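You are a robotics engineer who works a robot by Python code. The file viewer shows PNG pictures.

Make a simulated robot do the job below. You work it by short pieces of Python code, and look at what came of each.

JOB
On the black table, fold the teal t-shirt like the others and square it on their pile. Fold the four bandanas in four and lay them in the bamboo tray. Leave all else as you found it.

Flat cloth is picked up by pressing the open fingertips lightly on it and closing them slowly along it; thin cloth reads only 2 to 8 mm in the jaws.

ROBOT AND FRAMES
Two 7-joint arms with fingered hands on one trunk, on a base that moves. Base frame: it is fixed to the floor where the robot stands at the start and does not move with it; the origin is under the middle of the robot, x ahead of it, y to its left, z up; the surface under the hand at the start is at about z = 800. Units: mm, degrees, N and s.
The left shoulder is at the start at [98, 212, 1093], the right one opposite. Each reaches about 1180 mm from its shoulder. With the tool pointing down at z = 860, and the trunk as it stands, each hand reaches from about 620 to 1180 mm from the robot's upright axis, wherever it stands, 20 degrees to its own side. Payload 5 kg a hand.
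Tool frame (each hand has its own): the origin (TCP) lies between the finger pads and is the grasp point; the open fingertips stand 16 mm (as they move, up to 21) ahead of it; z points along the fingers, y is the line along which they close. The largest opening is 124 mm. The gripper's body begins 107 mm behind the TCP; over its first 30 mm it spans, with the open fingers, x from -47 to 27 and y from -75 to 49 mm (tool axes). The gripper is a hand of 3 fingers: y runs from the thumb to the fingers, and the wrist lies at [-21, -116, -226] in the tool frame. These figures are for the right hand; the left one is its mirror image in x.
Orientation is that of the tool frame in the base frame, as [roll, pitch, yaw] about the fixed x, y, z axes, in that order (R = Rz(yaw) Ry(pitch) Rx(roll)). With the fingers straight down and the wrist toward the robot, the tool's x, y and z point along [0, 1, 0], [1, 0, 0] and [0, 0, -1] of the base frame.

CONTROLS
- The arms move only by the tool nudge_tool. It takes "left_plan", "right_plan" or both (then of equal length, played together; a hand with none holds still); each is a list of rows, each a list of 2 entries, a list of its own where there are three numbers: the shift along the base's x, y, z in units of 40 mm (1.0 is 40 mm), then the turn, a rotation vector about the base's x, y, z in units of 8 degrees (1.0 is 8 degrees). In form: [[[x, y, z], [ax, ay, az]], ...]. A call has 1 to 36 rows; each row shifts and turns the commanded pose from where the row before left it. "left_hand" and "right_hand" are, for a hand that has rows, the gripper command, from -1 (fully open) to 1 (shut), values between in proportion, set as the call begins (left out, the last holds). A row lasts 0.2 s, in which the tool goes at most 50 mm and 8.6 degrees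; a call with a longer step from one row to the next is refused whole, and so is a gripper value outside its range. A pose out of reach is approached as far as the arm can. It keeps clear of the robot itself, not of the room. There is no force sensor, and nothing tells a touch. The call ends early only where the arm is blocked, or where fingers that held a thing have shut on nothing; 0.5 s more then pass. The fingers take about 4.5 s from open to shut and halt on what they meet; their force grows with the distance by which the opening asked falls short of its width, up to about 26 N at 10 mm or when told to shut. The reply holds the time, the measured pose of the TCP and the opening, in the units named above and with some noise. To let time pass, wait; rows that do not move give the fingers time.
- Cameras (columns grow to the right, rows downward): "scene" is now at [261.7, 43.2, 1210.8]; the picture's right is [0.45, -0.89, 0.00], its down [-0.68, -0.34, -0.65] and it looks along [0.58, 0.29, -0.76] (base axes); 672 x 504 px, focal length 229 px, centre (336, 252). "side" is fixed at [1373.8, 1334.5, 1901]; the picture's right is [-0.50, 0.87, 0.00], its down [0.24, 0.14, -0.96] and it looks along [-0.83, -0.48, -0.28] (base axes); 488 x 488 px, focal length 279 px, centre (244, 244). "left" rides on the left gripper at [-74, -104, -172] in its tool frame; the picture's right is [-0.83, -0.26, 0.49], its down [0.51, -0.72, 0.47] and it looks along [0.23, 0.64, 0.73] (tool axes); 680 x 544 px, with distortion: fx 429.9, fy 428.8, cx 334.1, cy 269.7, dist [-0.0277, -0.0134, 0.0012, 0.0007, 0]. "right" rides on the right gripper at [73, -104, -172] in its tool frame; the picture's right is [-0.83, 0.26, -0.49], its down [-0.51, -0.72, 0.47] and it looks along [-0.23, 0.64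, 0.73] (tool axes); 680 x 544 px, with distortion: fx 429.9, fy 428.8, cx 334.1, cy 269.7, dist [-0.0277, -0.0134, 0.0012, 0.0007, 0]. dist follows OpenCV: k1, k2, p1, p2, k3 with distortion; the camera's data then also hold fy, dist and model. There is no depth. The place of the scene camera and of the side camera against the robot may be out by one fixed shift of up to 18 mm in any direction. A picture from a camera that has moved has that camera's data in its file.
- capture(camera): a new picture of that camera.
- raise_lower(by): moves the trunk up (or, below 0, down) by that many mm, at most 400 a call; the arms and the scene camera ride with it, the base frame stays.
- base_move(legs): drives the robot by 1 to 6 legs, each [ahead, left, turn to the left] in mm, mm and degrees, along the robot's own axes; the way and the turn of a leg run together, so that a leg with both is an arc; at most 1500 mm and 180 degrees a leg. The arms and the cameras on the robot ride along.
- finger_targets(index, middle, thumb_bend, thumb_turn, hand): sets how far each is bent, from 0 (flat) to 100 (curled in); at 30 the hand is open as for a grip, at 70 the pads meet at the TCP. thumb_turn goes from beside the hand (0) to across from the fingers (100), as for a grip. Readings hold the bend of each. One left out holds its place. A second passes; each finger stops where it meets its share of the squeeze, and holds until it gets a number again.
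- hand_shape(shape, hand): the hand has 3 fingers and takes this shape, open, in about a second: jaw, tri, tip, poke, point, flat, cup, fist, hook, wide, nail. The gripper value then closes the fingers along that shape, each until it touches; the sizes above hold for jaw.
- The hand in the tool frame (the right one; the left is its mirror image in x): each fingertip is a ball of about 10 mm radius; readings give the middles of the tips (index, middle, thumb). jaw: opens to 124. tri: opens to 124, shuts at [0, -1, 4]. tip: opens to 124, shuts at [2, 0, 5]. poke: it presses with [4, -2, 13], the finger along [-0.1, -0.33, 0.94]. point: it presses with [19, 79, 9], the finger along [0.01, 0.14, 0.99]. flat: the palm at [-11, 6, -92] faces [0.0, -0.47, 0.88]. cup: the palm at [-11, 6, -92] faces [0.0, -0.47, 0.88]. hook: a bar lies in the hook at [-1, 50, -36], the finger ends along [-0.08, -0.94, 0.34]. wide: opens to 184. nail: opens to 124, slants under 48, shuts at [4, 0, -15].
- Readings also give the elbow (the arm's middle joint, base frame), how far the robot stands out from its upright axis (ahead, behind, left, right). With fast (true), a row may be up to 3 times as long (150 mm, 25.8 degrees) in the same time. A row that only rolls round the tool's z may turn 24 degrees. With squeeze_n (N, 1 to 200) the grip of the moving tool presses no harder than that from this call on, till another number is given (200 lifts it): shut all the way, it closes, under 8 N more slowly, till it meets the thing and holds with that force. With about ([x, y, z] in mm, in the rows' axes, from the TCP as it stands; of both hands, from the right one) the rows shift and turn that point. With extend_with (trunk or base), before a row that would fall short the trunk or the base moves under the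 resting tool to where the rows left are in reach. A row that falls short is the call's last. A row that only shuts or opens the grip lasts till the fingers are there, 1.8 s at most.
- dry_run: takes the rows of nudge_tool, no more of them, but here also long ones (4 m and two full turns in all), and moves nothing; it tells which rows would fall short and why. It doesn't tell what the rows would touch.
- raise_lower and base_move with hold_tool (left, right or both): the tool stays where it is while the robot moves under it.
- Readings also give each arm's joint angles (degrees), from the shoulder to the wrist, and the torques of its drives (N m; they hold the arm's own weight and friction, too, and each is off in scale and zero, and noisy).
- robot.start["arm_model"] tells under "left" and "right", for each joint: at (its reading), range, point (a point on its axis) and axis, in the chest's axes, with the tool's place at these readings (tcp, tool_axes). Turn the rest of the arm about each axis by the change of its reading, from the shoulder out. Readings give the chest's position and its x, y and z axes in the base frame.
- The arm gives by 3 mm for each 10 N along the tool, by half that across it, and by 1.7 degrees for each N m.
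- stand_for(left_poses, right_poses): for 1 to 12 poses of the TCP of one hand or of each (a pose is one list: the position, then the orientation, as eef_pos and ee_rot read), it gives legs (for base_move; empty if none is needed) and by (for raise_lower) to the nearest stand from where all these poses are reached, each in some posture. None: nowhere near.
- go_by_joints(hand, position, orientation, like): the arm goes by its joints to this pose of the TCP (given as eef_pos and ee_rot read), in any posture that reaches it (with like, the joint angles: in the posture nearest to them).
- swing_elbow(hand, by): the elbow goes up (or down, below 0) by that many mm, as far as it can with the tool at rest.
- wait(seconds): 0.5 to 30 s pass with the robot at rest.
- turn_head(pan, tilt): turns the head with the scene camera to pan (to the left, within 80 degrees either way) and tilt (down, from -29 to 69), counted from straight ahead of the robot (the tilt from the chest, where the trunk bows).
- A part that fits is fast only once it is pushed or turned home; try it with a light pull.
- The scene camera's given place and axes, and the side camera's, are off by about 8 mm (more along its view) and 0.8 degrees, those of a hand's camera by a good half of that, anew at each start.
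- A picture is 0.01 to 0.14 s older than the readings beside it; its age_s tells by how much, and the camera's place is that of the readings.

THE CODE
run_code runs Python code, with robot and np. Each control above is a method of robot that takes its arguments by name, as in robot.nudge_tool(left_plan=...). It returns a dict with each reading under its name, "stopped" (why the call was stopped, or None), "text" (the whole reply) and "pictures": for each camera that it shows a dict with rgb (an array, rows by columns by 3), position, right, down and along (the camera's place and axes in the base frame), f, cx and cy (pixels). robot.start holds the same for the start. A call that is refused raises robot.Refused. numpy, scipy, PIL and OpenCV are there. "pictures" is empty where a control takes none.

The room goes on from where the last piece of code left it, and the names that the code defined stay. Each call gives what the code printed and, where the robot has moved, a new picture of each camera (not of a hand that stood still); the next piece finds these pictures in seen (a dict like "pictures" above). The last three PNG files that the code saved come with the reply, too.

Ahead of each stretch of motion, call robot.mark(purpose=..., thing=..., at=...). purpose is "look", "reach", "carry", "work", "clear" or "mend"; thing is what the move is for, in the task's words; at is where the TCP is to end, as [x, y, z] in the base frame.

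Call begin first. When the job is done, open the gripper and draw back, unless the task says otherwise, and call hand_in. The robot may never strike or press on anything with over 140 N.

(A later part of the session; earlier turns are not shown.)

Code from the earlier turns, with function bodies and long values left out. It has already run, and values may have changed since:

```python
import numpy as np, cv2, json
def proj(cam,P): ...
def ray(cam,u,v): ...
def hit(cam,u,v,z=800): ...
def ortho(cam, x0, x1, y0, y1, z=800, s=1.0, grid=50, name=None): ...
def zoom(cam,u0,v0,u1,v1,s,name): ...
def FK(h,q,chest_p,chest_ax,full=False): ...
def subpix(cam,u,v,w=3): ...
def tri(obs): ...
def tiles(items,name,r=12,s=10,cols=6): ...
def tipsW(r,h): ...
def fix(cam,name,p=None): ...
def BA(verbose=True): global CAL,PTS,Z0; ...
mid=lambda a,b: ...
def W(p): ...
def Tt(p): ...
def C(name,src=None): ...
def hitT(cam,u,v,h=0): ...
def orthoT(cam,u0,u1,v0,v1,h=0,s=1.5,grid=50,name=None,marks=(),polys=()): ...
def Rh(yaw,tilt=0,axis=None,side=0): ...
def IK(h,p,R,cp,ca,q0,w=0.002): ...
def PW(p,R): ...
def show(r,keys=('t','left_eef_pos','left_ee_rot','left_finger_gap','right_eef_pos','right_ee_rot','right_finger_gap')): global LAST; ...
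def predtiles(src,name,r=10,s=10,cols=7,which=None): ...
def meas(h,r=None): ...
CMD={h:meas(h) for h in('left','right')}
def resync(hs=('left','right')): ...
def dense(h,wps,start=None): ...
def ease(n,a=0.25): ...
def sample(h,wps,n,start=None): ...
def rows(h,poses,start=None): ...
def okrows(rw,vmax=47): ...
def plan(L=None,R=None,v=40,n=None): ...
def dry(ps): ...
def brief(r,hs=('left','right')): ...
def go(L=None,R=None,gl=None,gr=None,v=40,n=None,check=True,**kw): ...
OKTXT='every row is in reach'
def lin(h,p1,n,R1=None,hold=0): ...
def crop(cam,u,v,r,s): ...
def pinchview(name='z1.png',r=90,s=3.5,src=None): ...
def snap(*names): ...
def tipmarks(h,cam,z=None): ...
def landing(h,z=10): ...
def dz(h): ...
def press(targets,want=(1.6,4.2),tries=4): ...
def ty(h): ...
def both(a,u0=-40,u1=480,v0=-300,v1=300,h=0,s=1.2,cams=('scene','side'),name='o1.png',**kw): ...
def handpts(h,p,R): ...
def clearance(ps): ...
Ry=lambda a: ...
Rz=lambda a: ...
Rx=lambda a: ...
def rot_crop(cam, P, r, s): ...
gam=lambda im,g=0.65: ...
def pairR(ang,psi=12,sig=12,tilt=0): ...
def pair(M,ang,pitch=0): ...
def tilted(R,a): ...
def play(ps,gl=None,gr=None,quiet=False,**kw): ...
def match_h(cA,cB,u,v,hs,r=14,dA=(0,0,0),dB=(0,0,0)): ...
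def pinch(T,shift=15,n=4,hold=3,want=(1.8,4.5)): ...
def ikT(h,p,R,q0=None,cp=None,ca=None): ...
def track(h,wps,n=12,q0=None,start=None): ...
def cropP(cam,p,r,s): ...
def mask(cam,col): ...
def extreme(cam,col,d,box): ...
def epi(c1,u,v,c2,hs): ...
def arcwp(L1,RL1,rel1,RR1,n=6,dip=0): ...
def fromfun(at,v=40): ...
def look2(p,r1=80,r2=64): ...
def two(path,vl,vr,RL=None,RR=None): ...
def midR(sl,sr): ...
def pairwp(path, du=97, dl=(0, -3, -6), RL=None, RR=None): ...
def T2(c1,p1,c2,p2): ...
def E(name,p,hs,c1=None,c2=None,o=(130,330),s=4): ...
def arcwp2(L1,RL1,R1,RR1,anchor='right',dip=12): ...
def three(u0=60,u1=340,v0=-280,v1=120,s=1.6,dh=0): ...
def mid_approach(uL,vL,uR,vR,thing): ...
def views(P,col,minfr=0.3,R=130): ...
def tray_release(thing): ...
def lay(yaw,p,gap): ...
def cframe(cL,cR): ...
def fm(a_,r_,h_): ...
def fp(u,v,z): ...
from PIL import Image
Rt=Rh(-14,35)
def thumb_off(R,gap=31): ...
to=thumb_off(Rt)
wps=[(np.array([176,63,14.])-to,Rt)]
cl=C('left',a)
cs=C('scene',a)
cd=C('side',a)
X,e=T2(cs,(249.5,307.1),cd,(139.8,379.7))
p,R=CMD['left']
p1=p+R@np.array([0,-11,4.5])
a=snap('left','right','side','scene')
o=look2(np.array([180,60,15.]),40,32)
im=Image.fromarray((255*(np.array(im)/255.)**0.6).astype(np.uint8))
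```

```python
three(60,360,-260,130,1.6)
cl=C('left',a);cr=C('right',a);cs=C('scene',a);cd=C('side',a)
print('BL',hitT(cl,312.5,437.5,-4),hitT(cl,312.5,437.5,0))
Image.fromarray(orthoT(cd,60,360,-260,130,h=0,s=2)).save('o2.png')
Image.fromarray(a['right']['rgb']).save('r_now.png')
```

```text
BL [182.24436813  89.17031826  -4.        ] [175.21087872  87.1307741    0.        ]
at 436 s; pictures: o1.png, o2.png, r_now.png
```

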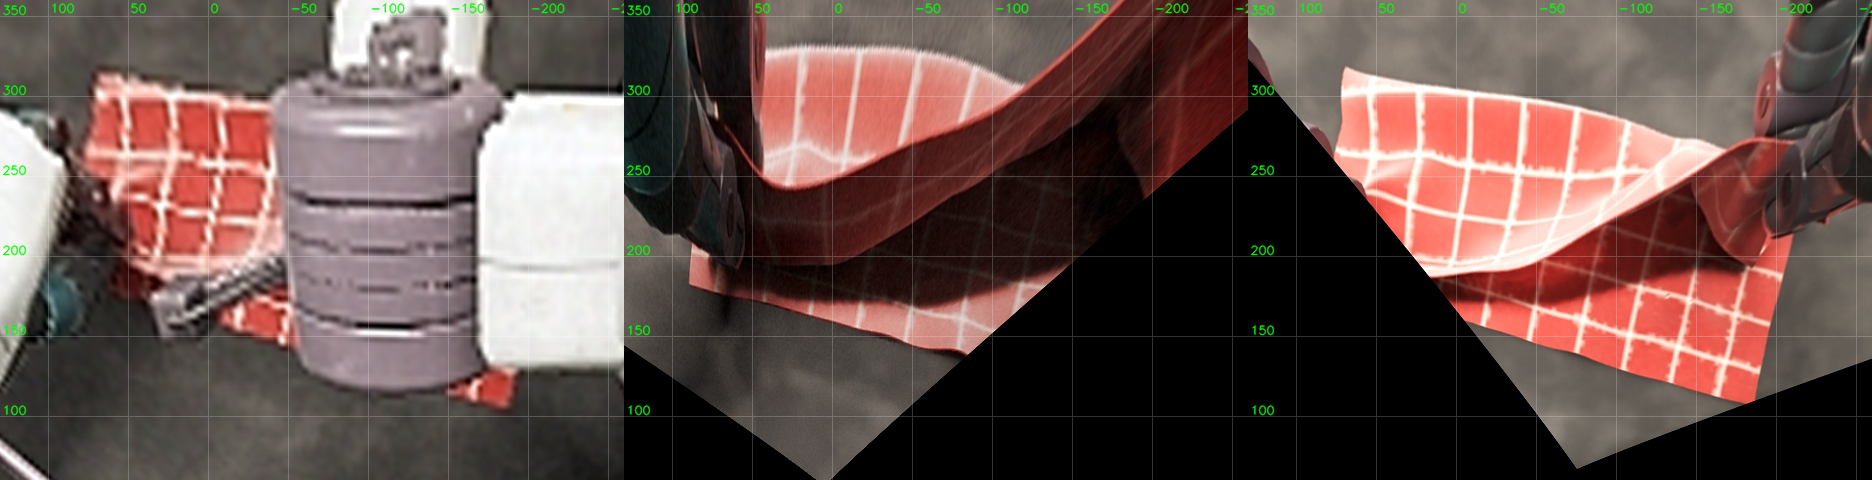

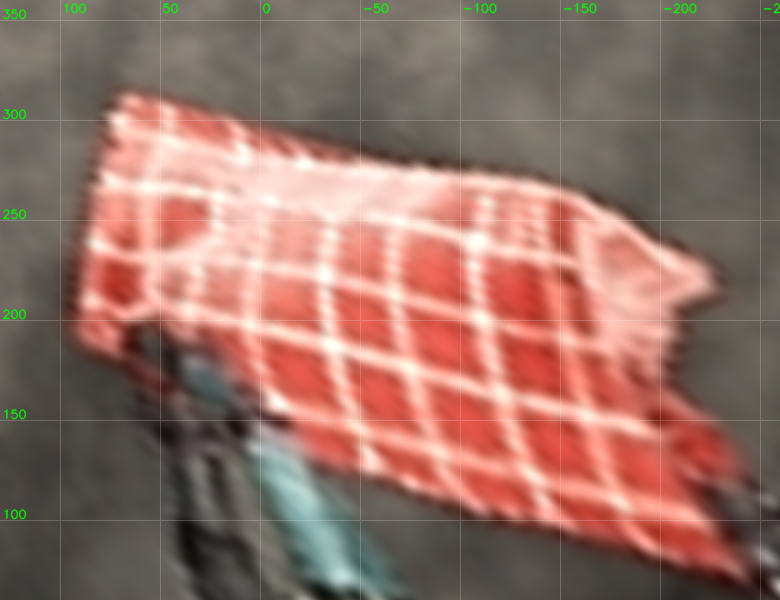

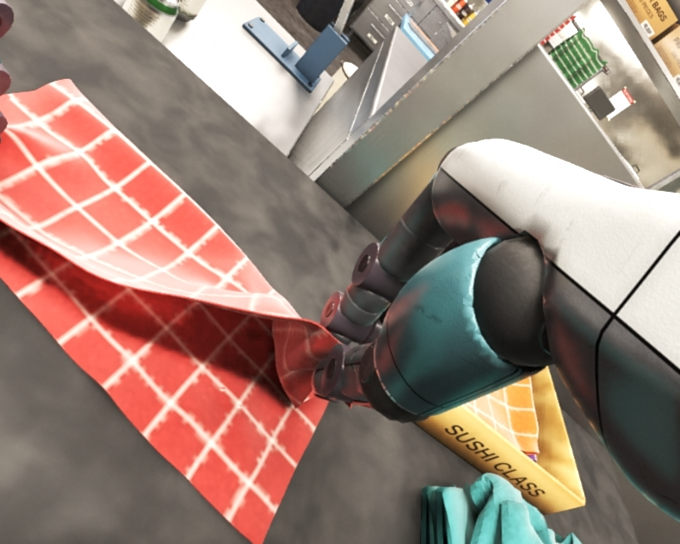

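```python
cf,ang=cframe((182,89),(108,-186));print(ang)
Lw=[(cf(45,23,82),Rh(ang,27)),(cf(100,21,113),Rh(ang,18)),(cf(142,20,111),Rh(ang,10)),(cf(168,20,98),Rh(ang,6))]
Rw=[(cf(72,249,104),Rh(-3,12,side=-7)),(cf(112,259,119),Rh(-9,10,side=-4)),(cf(146,263,118),Rh(ang,8,side=-1)),(cf(168,264,107),Rh(ang,6))]
ps=plan(Lw,Rw,v=26);print(len(ps['left']),clearance(ps),[round(np.linalg.norm(l[0]-r_[0])) for l,r_ in zip(ps['left'],ps['right'])])
t=dry(ps);print(t);assert t.lower().startswith(OKTXT)
robot.mark(purpose='mend',thing='red bandana, first fold',at=list(W(Rw[-1][0])))
r=play(ps)
a=snap('left','right','side','scene')
three(60,400,-280,130,1.5)
o=look2(np.array([260,-80,30.]),80,56)
```

```text
-15.061016096478614
11 [102, 93, 82, 77, 69, 61, 55, 50, 49, 50, 50] [225, 227, 230, 234, 237, 239, 241, 243, 244, 244, 244]
every row is in reach
left fingertips at the last pose, as now bent (base frame): [[778.0, 241.0, 895.0], [780.0, 265.0, 895.0], [765.0, 252.0, 895.0]]
right fingertips at the last pose, as now bent (base frame): [[756.0, 17.0, 902.0], [746.0, -5.0, 904.0], [737.0, 10.0, 902.0]]
t439.0 left T [338.9  25.5  98.8] dev [-0.2 -0.6  0.8] [ 0.   0.1 -0.3] gap 0.0 bend [69.0, 71.0, 70.0, 100.0] tips [[341.5, 15.4, 93.9], [346.0, 38.6, 93.9], [330.1, 28.6, 93.8]] q [109, 46, -114, 97, 44, -37, 65] elb [-64. 376. 496.]
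t439.0 right T [ 276.3 -207.9  106.8] dev [ 0.7  1.7 -0.2] [-0.3 -0.4 -0.1] gap 0.0 bend [67.0, 72.0, 70.0, 100.0] tips [[286.1, -201.5, 102.1], [271.1, -221.3, 103.4], [266.0, -205.1, 100.0]] q [82, 33, -80, 106, 23, -88, 86] elb [ -41. -598.  323.]
at 439 s; pictures: scene, right, left, side, o1.png, s.png
```

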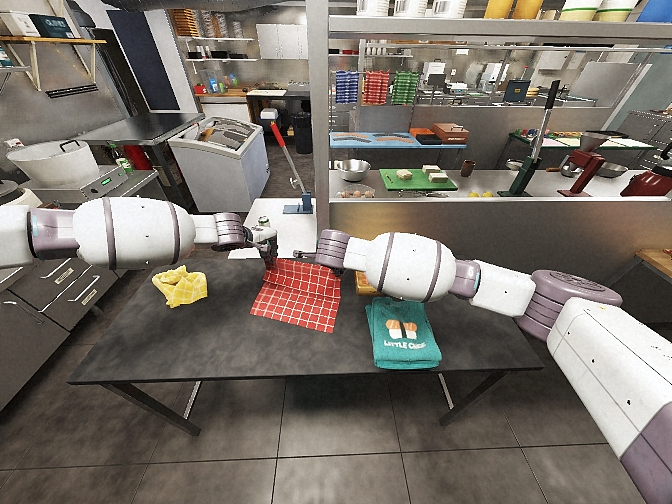

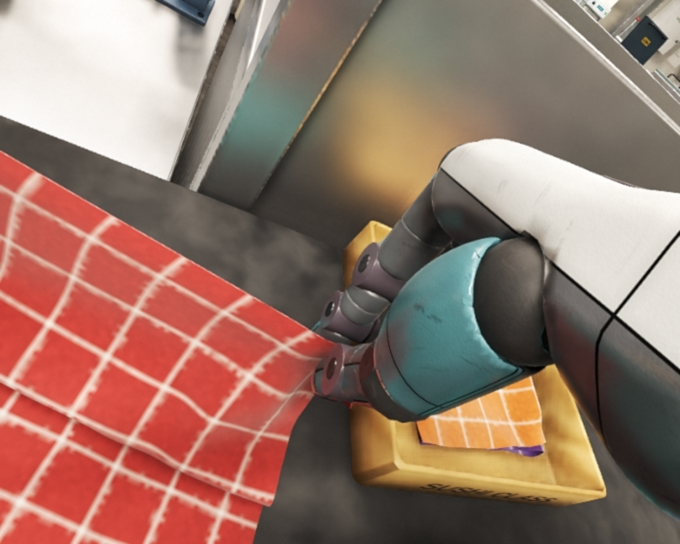

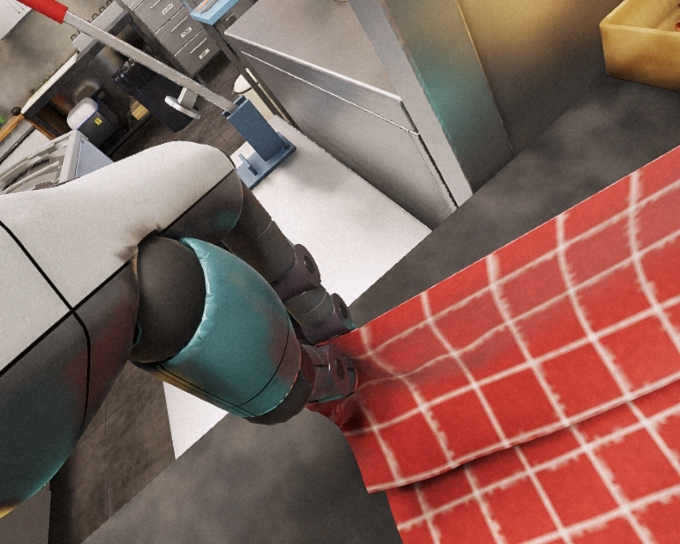

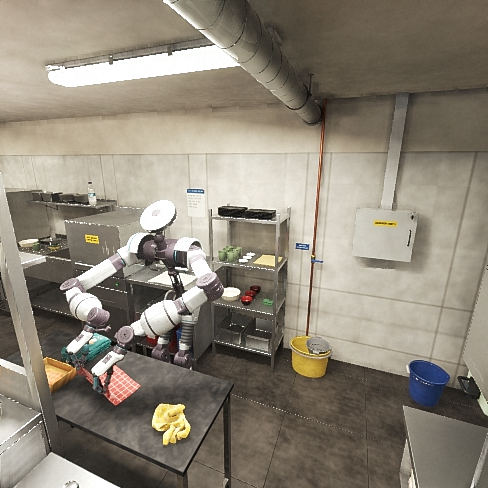

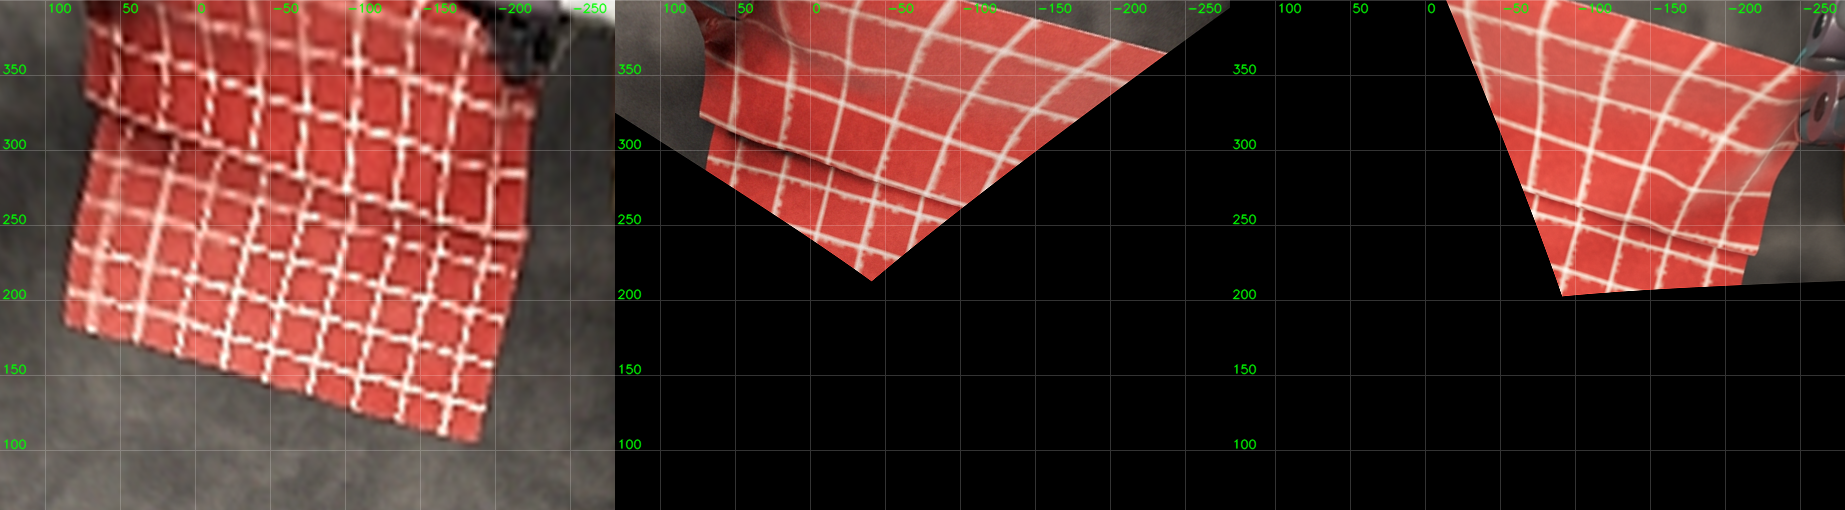

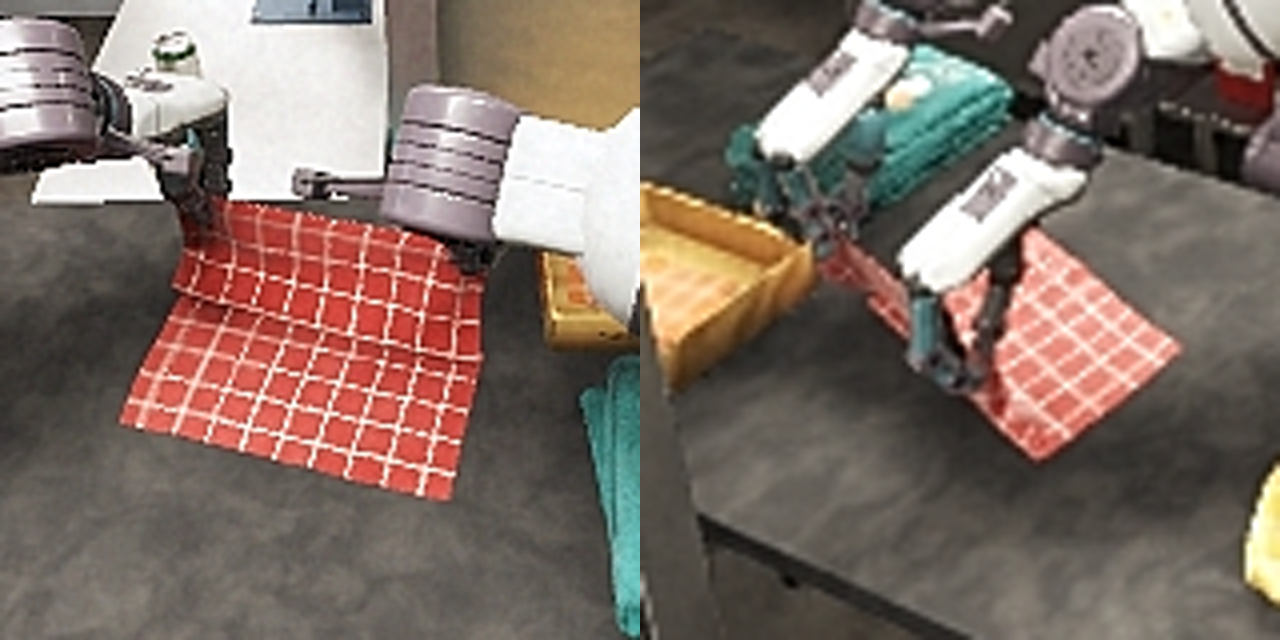

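```python
cl=C('left',a);cr=C('right',a);cs=C('scene',a);cd=C('side',a)
(ox,oy),(sx,sy)=o
def incf(X): 
    er=np.array([np.sin(np.radians(ang)),-np.cos(np.radians(ang))]);ea=np.array([-er[1],er[0]]);d=np.array(X[:2])-cf(0,0,0)[:2];return np.round([d@ea,d@er,X[2]])
for c,p,q in[(cl,(368,492),(173,287)),(cr,(273,503),(483,358))]:
    X,e=T2(c,p,cs,(ox+q[0]/4-.5,oy+q[1]/4-.5));print(X,e,incf(X))
print('side crease L',incf(hitT(cd,sx+(1040-640)*112/640-.5,sy+461*112/640-.5,3)),'BL',incf(hitT(cd,sx+(1182-640)*112/640-.5,sy+350*112/640-.5,0)))
i1=Image.fromarray(a['left']['rgb']).crop((300,380,520,544)).resize((880,656),Image.LANCZOS)
i2=Image.fromarray(a['right']['rgb']).crop((110,380,330,544)).resize((880,656),Image.LANCZOS)
Image.fromarray(np.hstack([np.array(i1),np.array(i2)])).save('c.png')
```

```text
[305.  61.  33.] [0.8, 0.8] [126.  -5.  33.]
[ 231. -219.   14.] [1.9, 1.9] [127. 285.  14.]
side crease L [148. -19.   3.] BL [ 7. -5.  0.]
at 439 s; pictures: c.png
```

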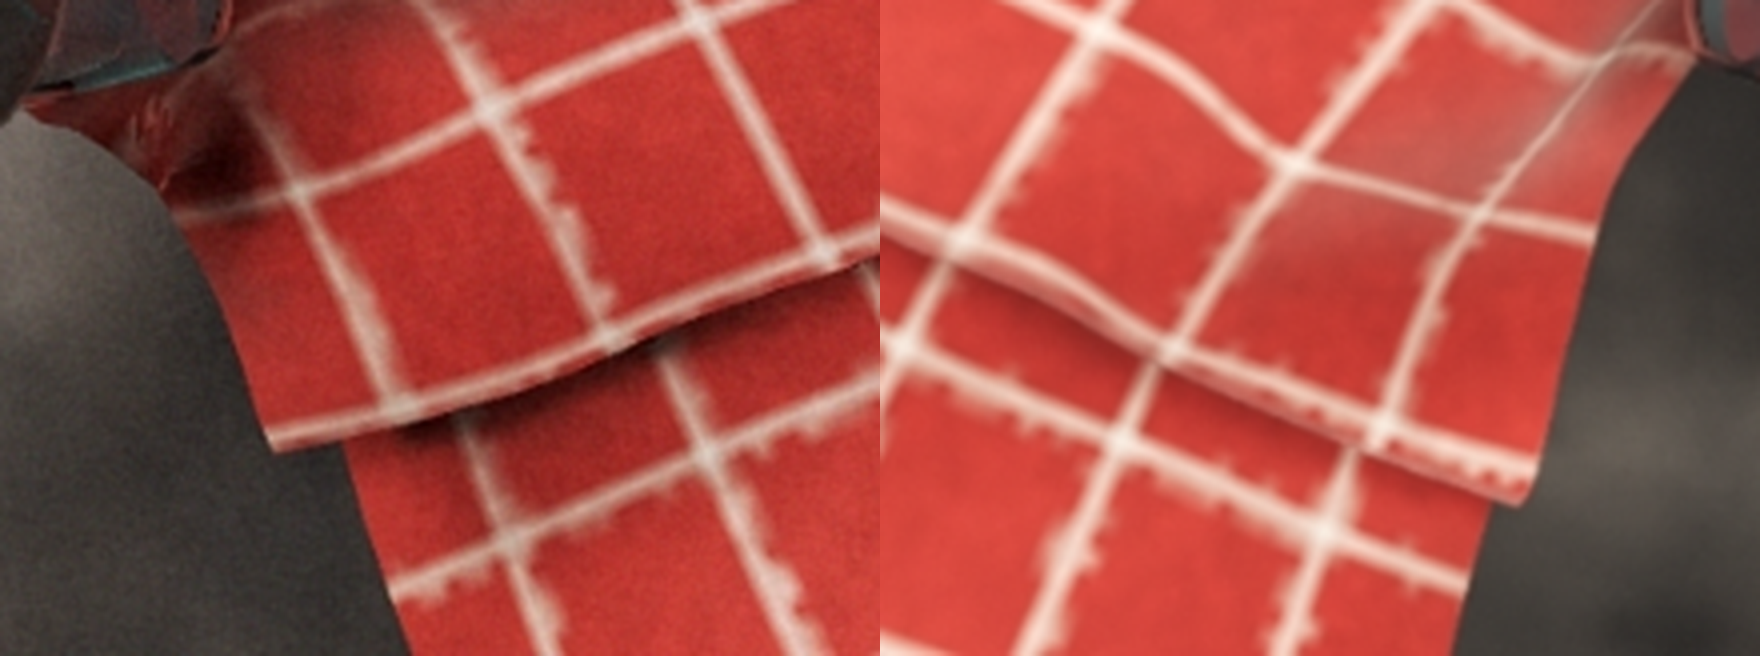

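```python
Lw=[(cf(203,20,96),Rh(ang,0)),(cf(232,20,79),Rh(ang,-6))]
Rw=[(cf(203,263,105),Rh(ang,0)),(cf(232,263,88),Rh(ang,-6))]
ps=plan(Lw,Rw,v=24);print(len(ps['left']),clearance(ps))
t=dry(ps);print(t);assert t.lower().startswith(OKTXT)
robot.mark(purpose='mend',thing='red bandana, first fold',at=list(W(Rw[-1][0])))
r=play(ps)
a=snap('left','right','side','scene')
three(60,400,-280,130,1.5)
o=look2(np.array([260,-80,30.]),80,56)
```

```text
4 [50, 49, 49, 49]
every row is in reach
left fingertips at the last pose, as now bent (base frame): [[841.0, 234.0, 874.0], [842.0, 257.0, 875.0], [828.0, 245.0, 878.0]]
right fingertips at the last pose, as now bent (base frame): [[818.0, 11.0, 882.0], [808.0, -11.0, 885.0], [799.0, 4.0, 885.0]]
t440.5 left T [400.4   9.2  80.2] dev [-0.4 -0.2  1.2] [-0.2  0.1 -0.3] gap 0.0 bend [69.0, 71.0, 70.0, 100.0] tips [[402.0, -0.5, 74.4], [406.6, 21.9, 74.1], [390.8, 12.6, 77.2]] q [111, 33, -118, 77, 76, -37, 41] elb [ -3. 291. 509.]
t440.5 right T [ 337.3 -223.7   88.1] dev [-0.4  1.5  0.1] [-0.2 -0.3 -0.1] gap 0.0 bend [67.0, 72.0, 70.0, 100.0] tips [[346.0, -217.1, 81.9], [331.4, -236.9, 85.0], [325.8, -220.6, 83.8]] q [84, 30, -76, 90, 38, -81, 75] elb [ -23. -575.  335.]
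at 441 s; pictures: scene, right, left, side, o1.png, s.png
```

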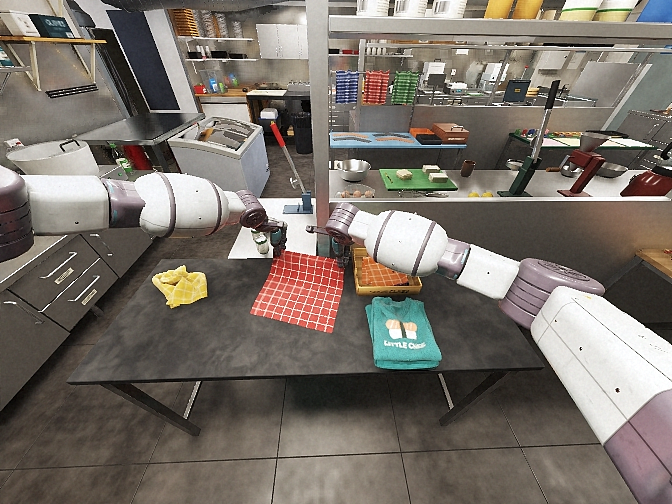

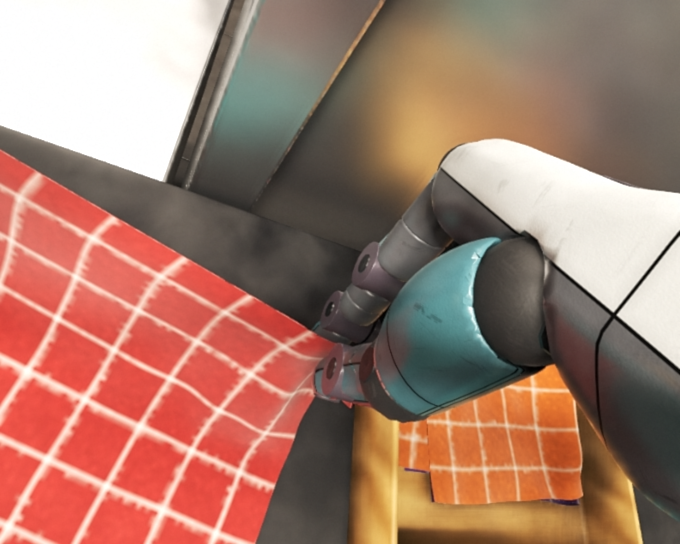

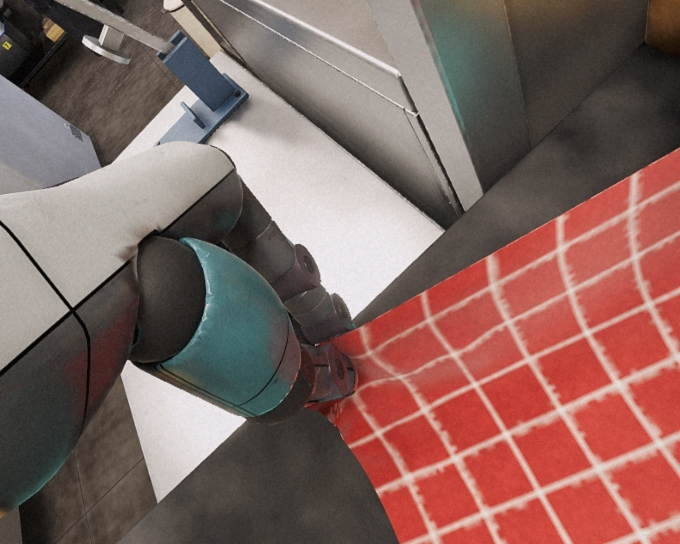

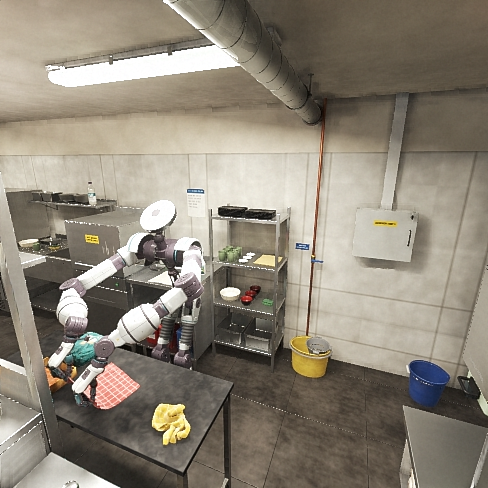

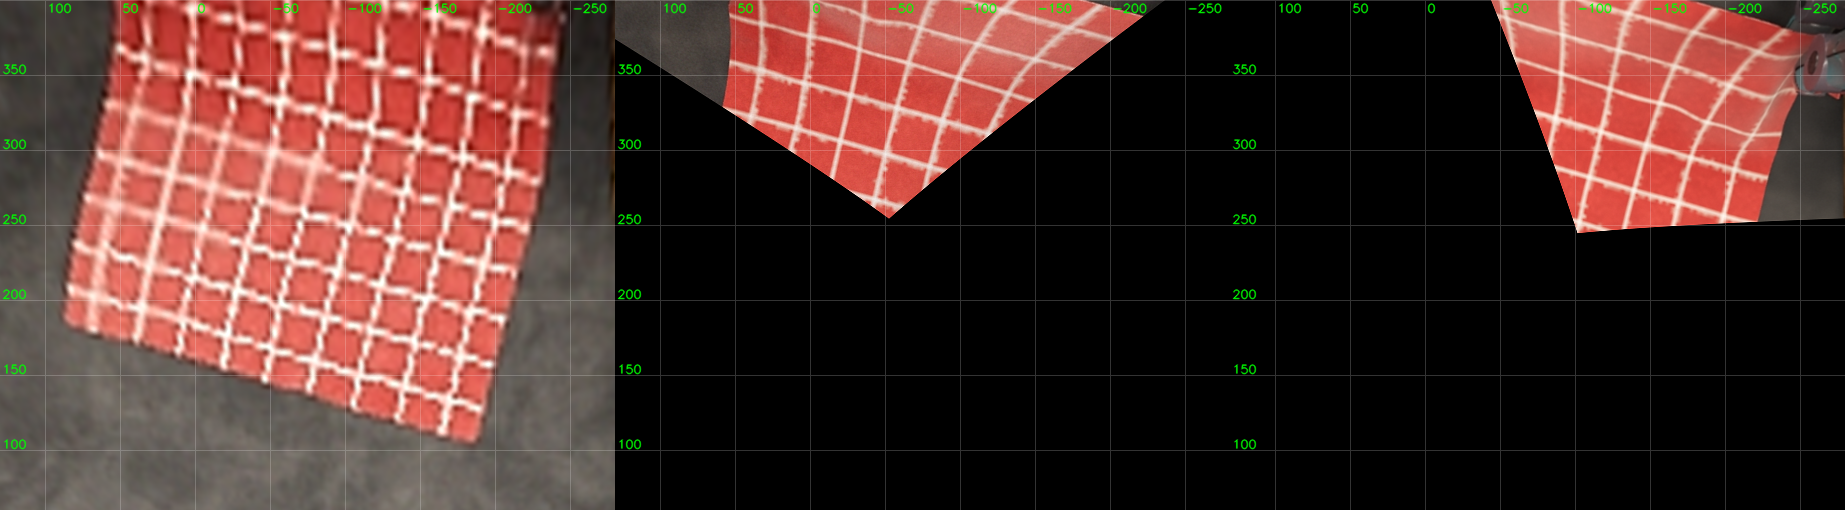

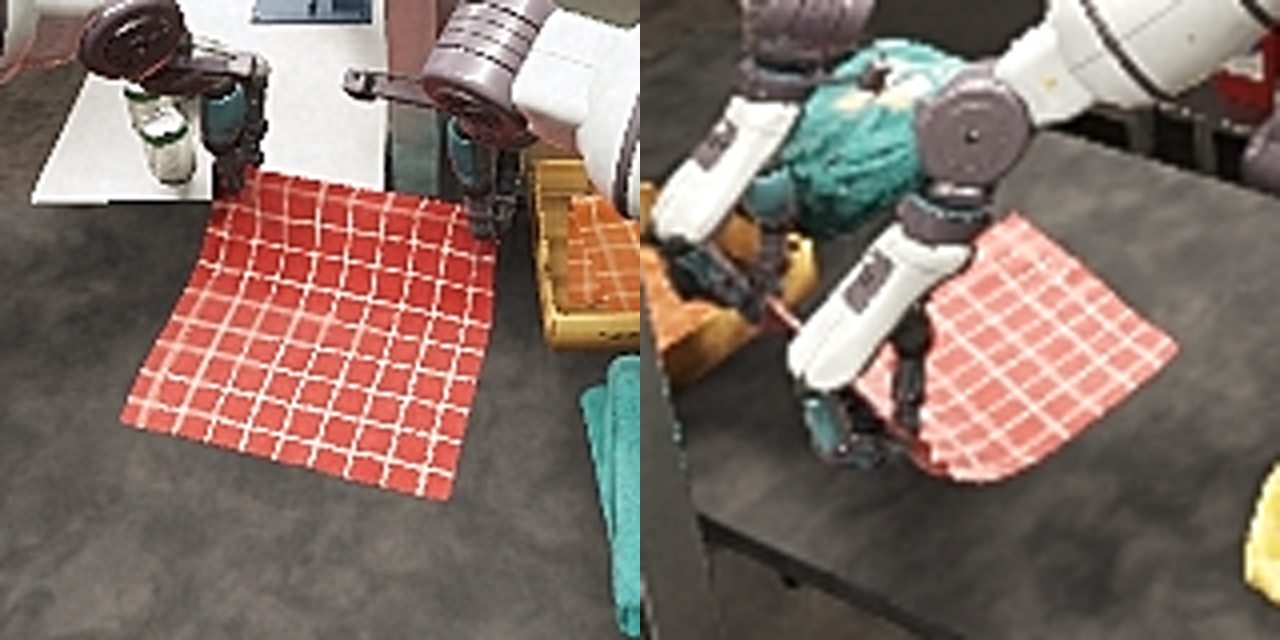

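```python
pth=[(200,92,0),(166,96,8),(133,72,15),(88,42,20),(48,28,20)]
Lw=[(cf(a_,20,h_),Rh(ang,t_)) for a_,h_,t_ in pth]
Rw=[(cf(a_,264,h_+9),Rh(ang,t_)) for a_,h_,t_ in pth]
ps=plan(Lw,Rw,v=24);print(len(ps['left']),clearance(ps))
t=dry(ps);print(t);assert t.lower().startswith(OKTXT)
robot.mark(purpose='work',thing='red bandana, first fold',at=list(W(Rw[-1][0])))
r=play(ps)
a=snap('left','right','side','scene')
three(60,360,-260,130,1.6)
o=look2(np.array([220,-70,10.]),80,56)
```

```text
12 [50, 50, 50, 50, 50, 50, 50, 50, 50, 50, 50, 50]
every row is in reach
left fingertips at the last pose, as now bent (base frame): [[661.0, 254.0, 826.0], [662.0, 277.0, 825.0], [647.0, 266.0, 822.0]]
right fingertips at the last pose, as now bent (base frame): [[638.0, 30.0, 834.0], [627.0, 9.0, 834.0], [619.0, 23.0, 829.0]]
t443.8 left T [223.4  57.5  28.2] dev [0.2 0.3 0.2] [ 0.1 -0.   0. ] gap 0.0 bend [70.0, 71.0, 70.0, 100.0] tips [[226.2, 47.3, 24.9], [231.2, 70.9, 23.2], [216.0, 60.2, 21.1]] q [88, 60, -105, 113, -4, -40, 91] elb [-172.  451.  405.]
t443.8 right T [ 159.7 -176.5   37.1] dev [-0.1  1.9  0.1] [ 0.3 -0.2  0. ] gap 0.0 bend [67.0, 72.0, 70.0, 100.0] tips [[170.3, -170.3, 34.5], [155.4, -190.1, 33.3], [151.2, -174.2, 28.0]] q [73, 31, -92, 117, -3, -98, 100] elb [ -74. -587.  260.]
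at 444 s; pictures: scene, right, left, side, o1.png, s.png
```

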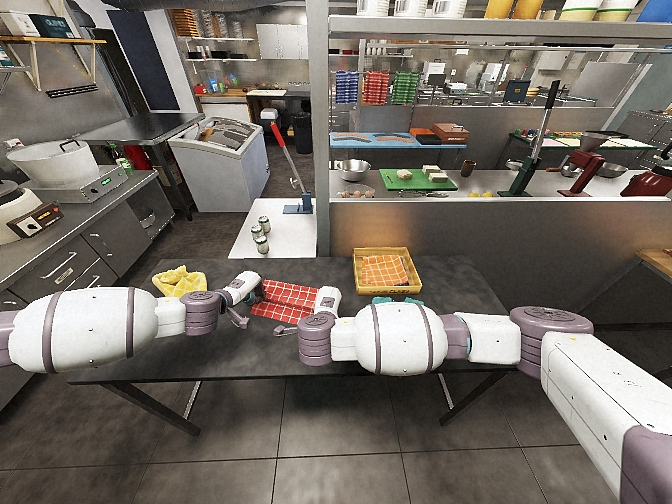

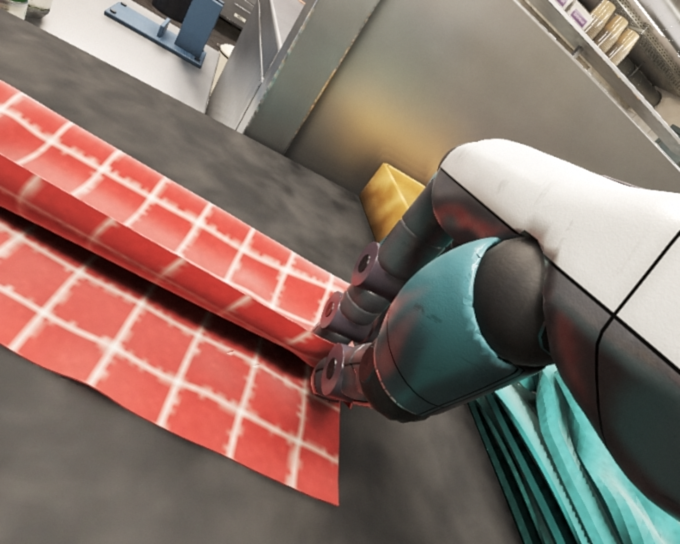

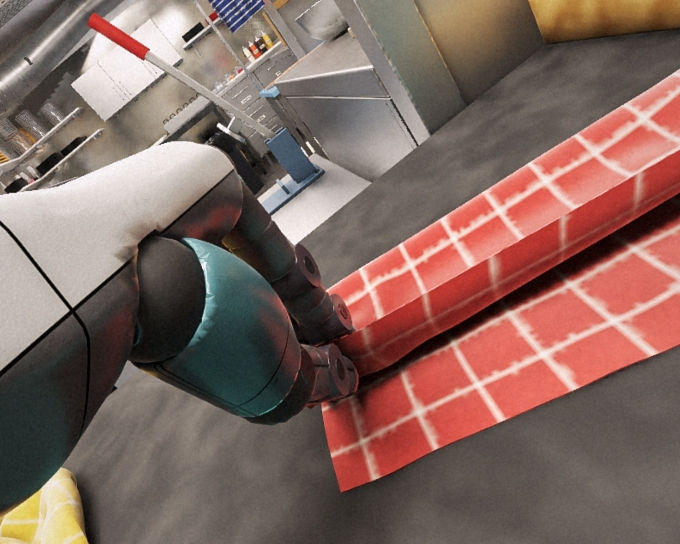

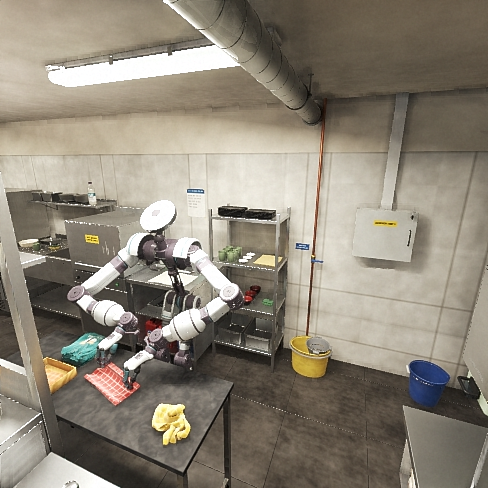

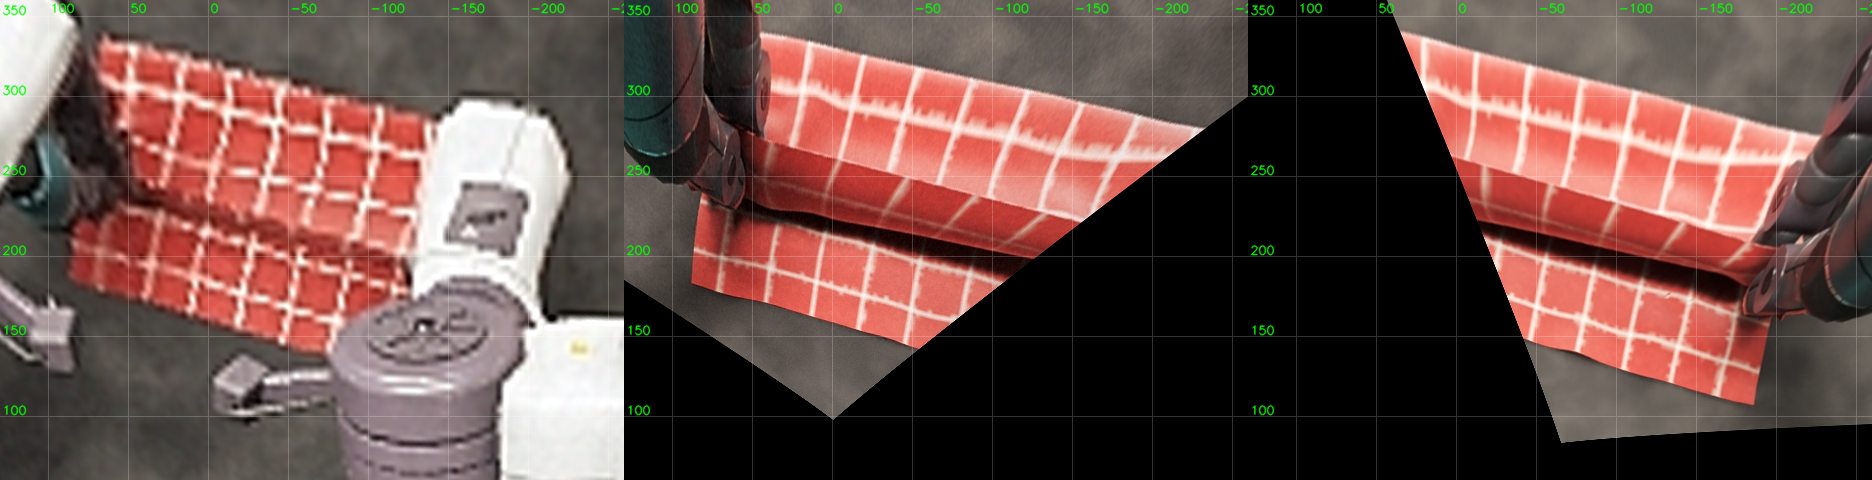

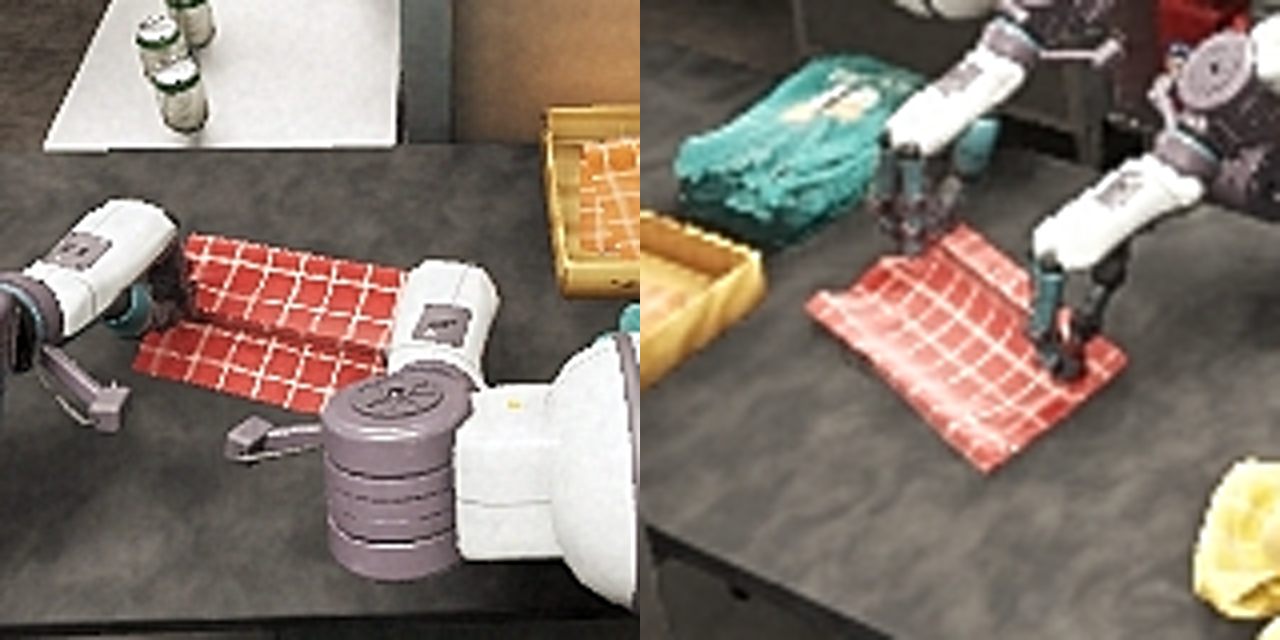

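```python
Lw=[(cf(28,20,22),Rh(ang,20))];Rw=[(cf(28,264,31),Rh(ang,20))]
robot.mark(purpose='work',thing='red bandana, first fold',at=list(W(Rw[-1][0])))
r=go(Lw,Rw,v=12)
a=snap('left','right','side','scene')
three(60,360,-260,130,1.6)
o=look2(np.array([220,-70,10.]),80,56)
```

```text
t444.7 left T [204.   62.3  22.8] dev [ 0.1 -0.1  0.8] [ 0.1 -0.   0.1] gap 0.0 bend [70.0, 71.0, 70.0, 100.0] tips [[206.8, 52.1, 19.5], [211.8, 75.7, 17.8], [196.6, 65.0, 15.7]] q [86, 61, -104, 115, -6, -41, 92] elb [-185.  458.  401.]
t444.7 right T [ 140.5 -171.7   30.7] dev [ 0.1  1.6 -0.3] [ 0.3 -0.2  0. ] gap 0.0 bend [67.0, 72.0, 70.0, 100.0] tips [[151.1, -165.5, 28.1], [136.2, -185.3, 26.9], [132.0, -169.3, 21.6]] q [72, 31, -92, 118, -4, -100, 101] elb [ -79. -584.  249.]
at 445 s; pictures: scene, right, left, side, o1.png, s.png
```

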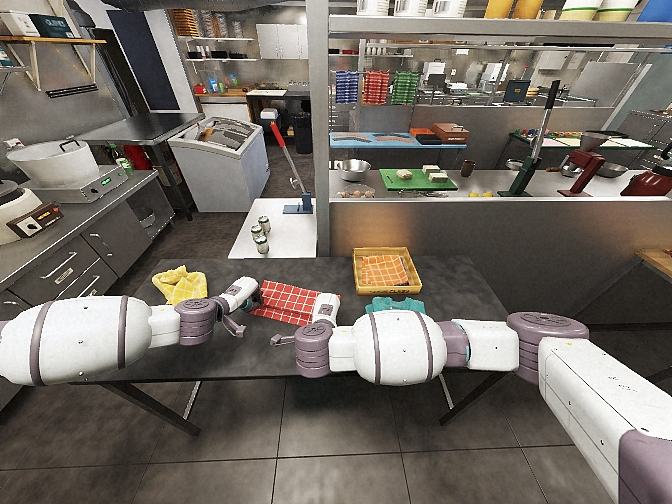

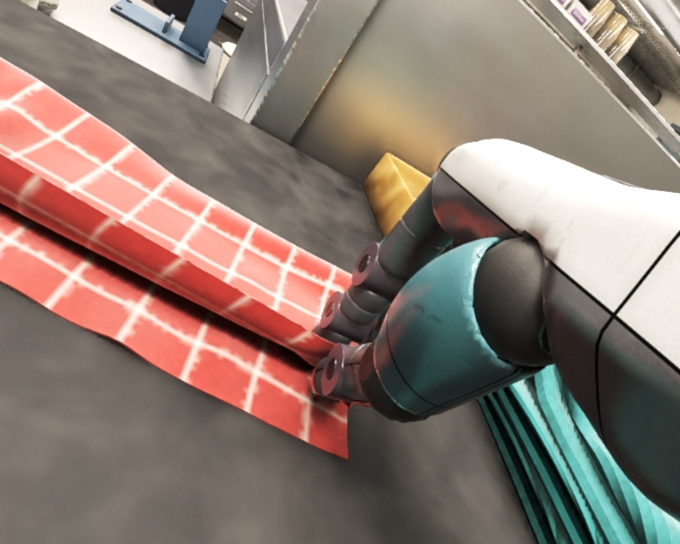

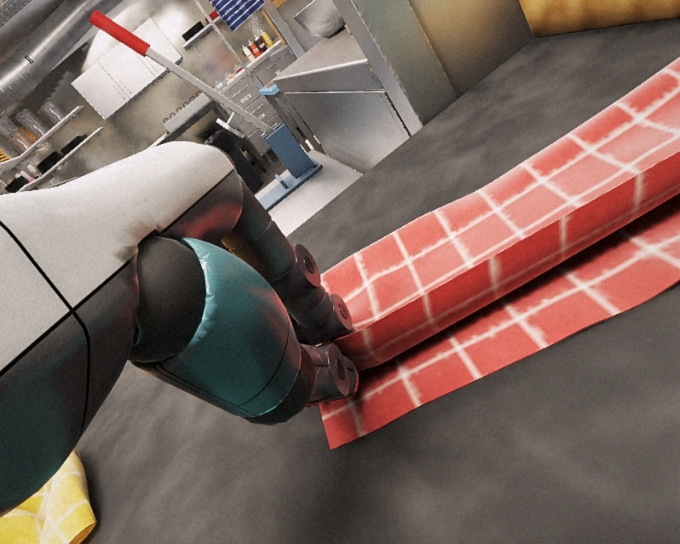

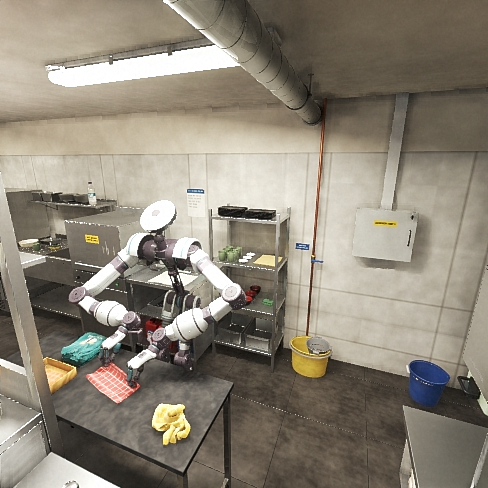

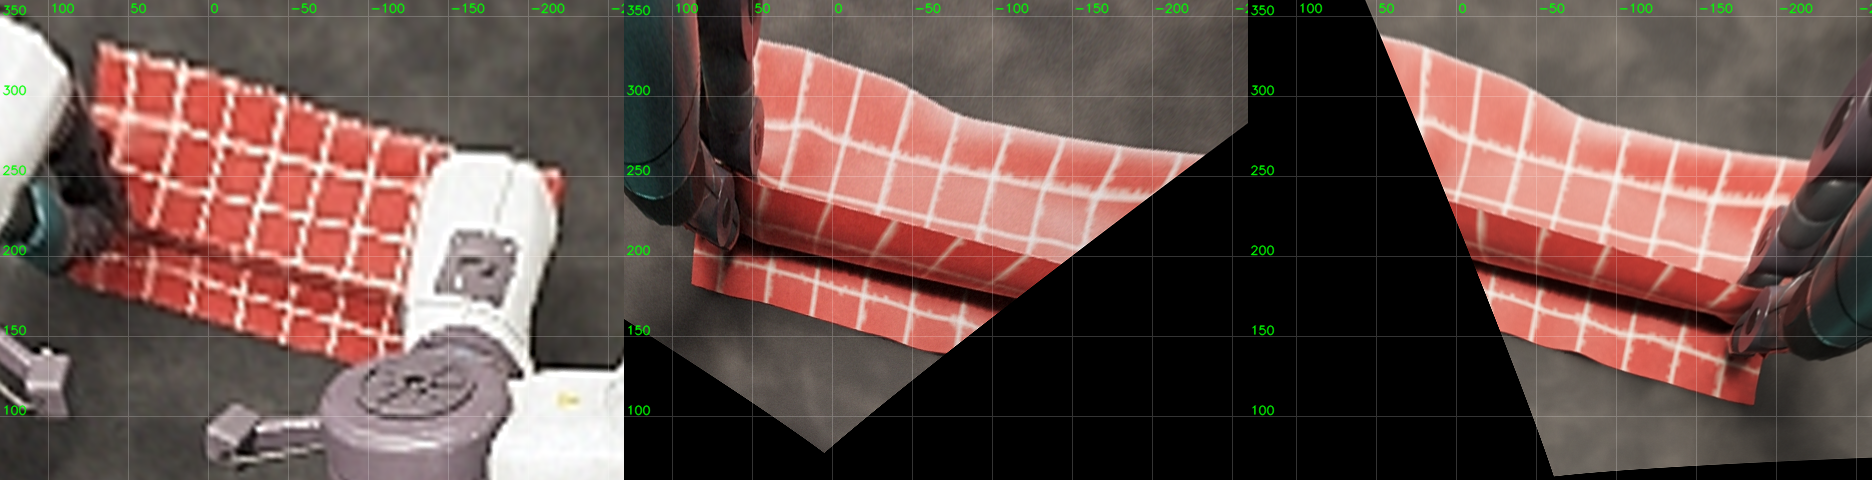

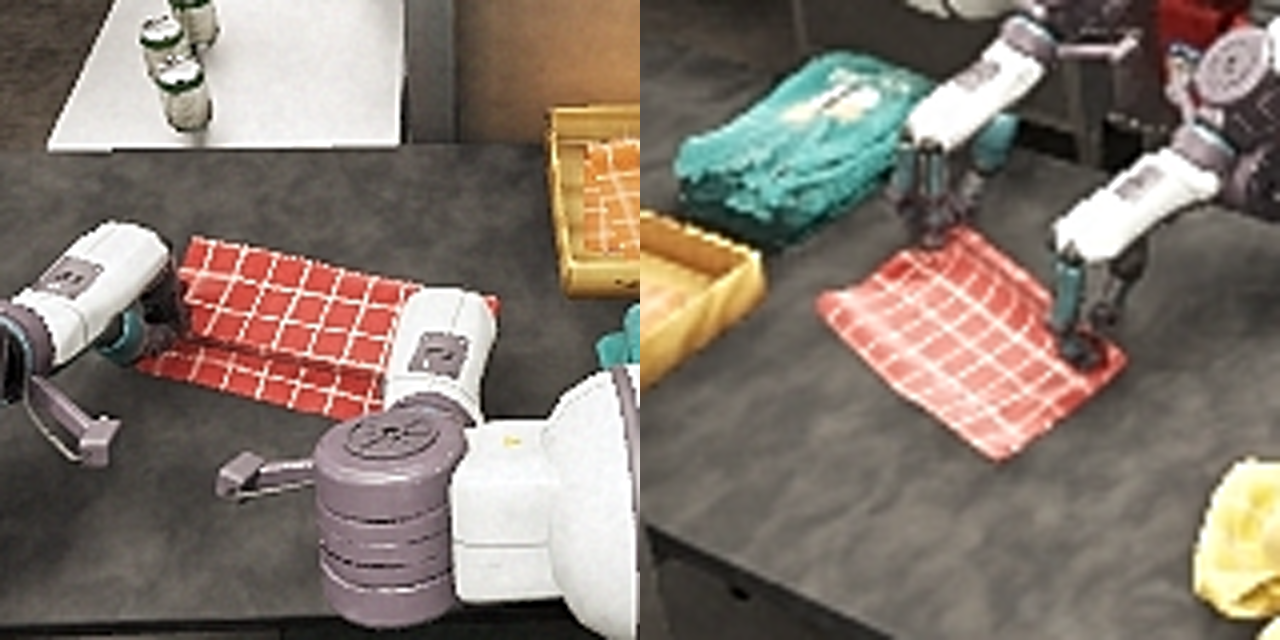

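```python
pl,pr=CMD['left'][0],CMD['right'][0]
Lw=[(cf(8,20,21),None),(cf(-8,22,27),None),(cf(-16,30,70),Rh(ang-12,12))]
Rw=[(cf(8,264,30),None),(cf(-8,262,36),None),(cf(-4,255,85),Rh(ang+15,12))]
ps={'left':lin('left',pl,1,hold=2),'right':lin('right',pr,1,hold=2)}
p2=plan(Lw,Rw,v=20)
for h in ps: ps[h]+=p2[h]
print(clearance(ps));t=dry(ps);assert t.lower().startswith(OKTXT),t
robot.mark(purpose='clear',thing='red bandana, first fold',at=list(W(Rw[-1][0])))
r=play(ps,0.72,0.72)
a=snap('left','right','side','scene')
three(60,360,-260,130,1.6)
o=look2(np.array([220,-70,10.]),80,56)
```

```text
[50, 50, 50, 51, 50, 50, 62, 75, 87, 97, 100]
t448.1 left T [159.2  64.4  70.9] dev [0.4 0.2 0.9] [ 0.1 -0.3 -0.3] gap 16.9 bend [64.0, 64.0, 64.0, 100.0] tips [[171.6, 49.2, 69.3], [184.1, 69.5, 70.3], [142.1, 73.2, 62.6]] q [101, 66, -114, 121, 18, -31, 70] elb [-203.  480.  466.]
t448.1 right T [ 111.9 -154.4   84.6] dev [ 0.   1.8 -0.4] [-0.2 -0.2 -0.1] gap 18.9 bend [64.0, 64.0, 64.0, 100.0] tips [[131.0, -145.5, 83.7], [131.5, -169.9, 84.3], [93.5, -154.3, 77.9]] q [77, 36, -90, 127, 9, -92, 90] elb [ -71. -618.  294.]
at 448 s; pictures: scene, right, left, side, o1.png, s.png
```

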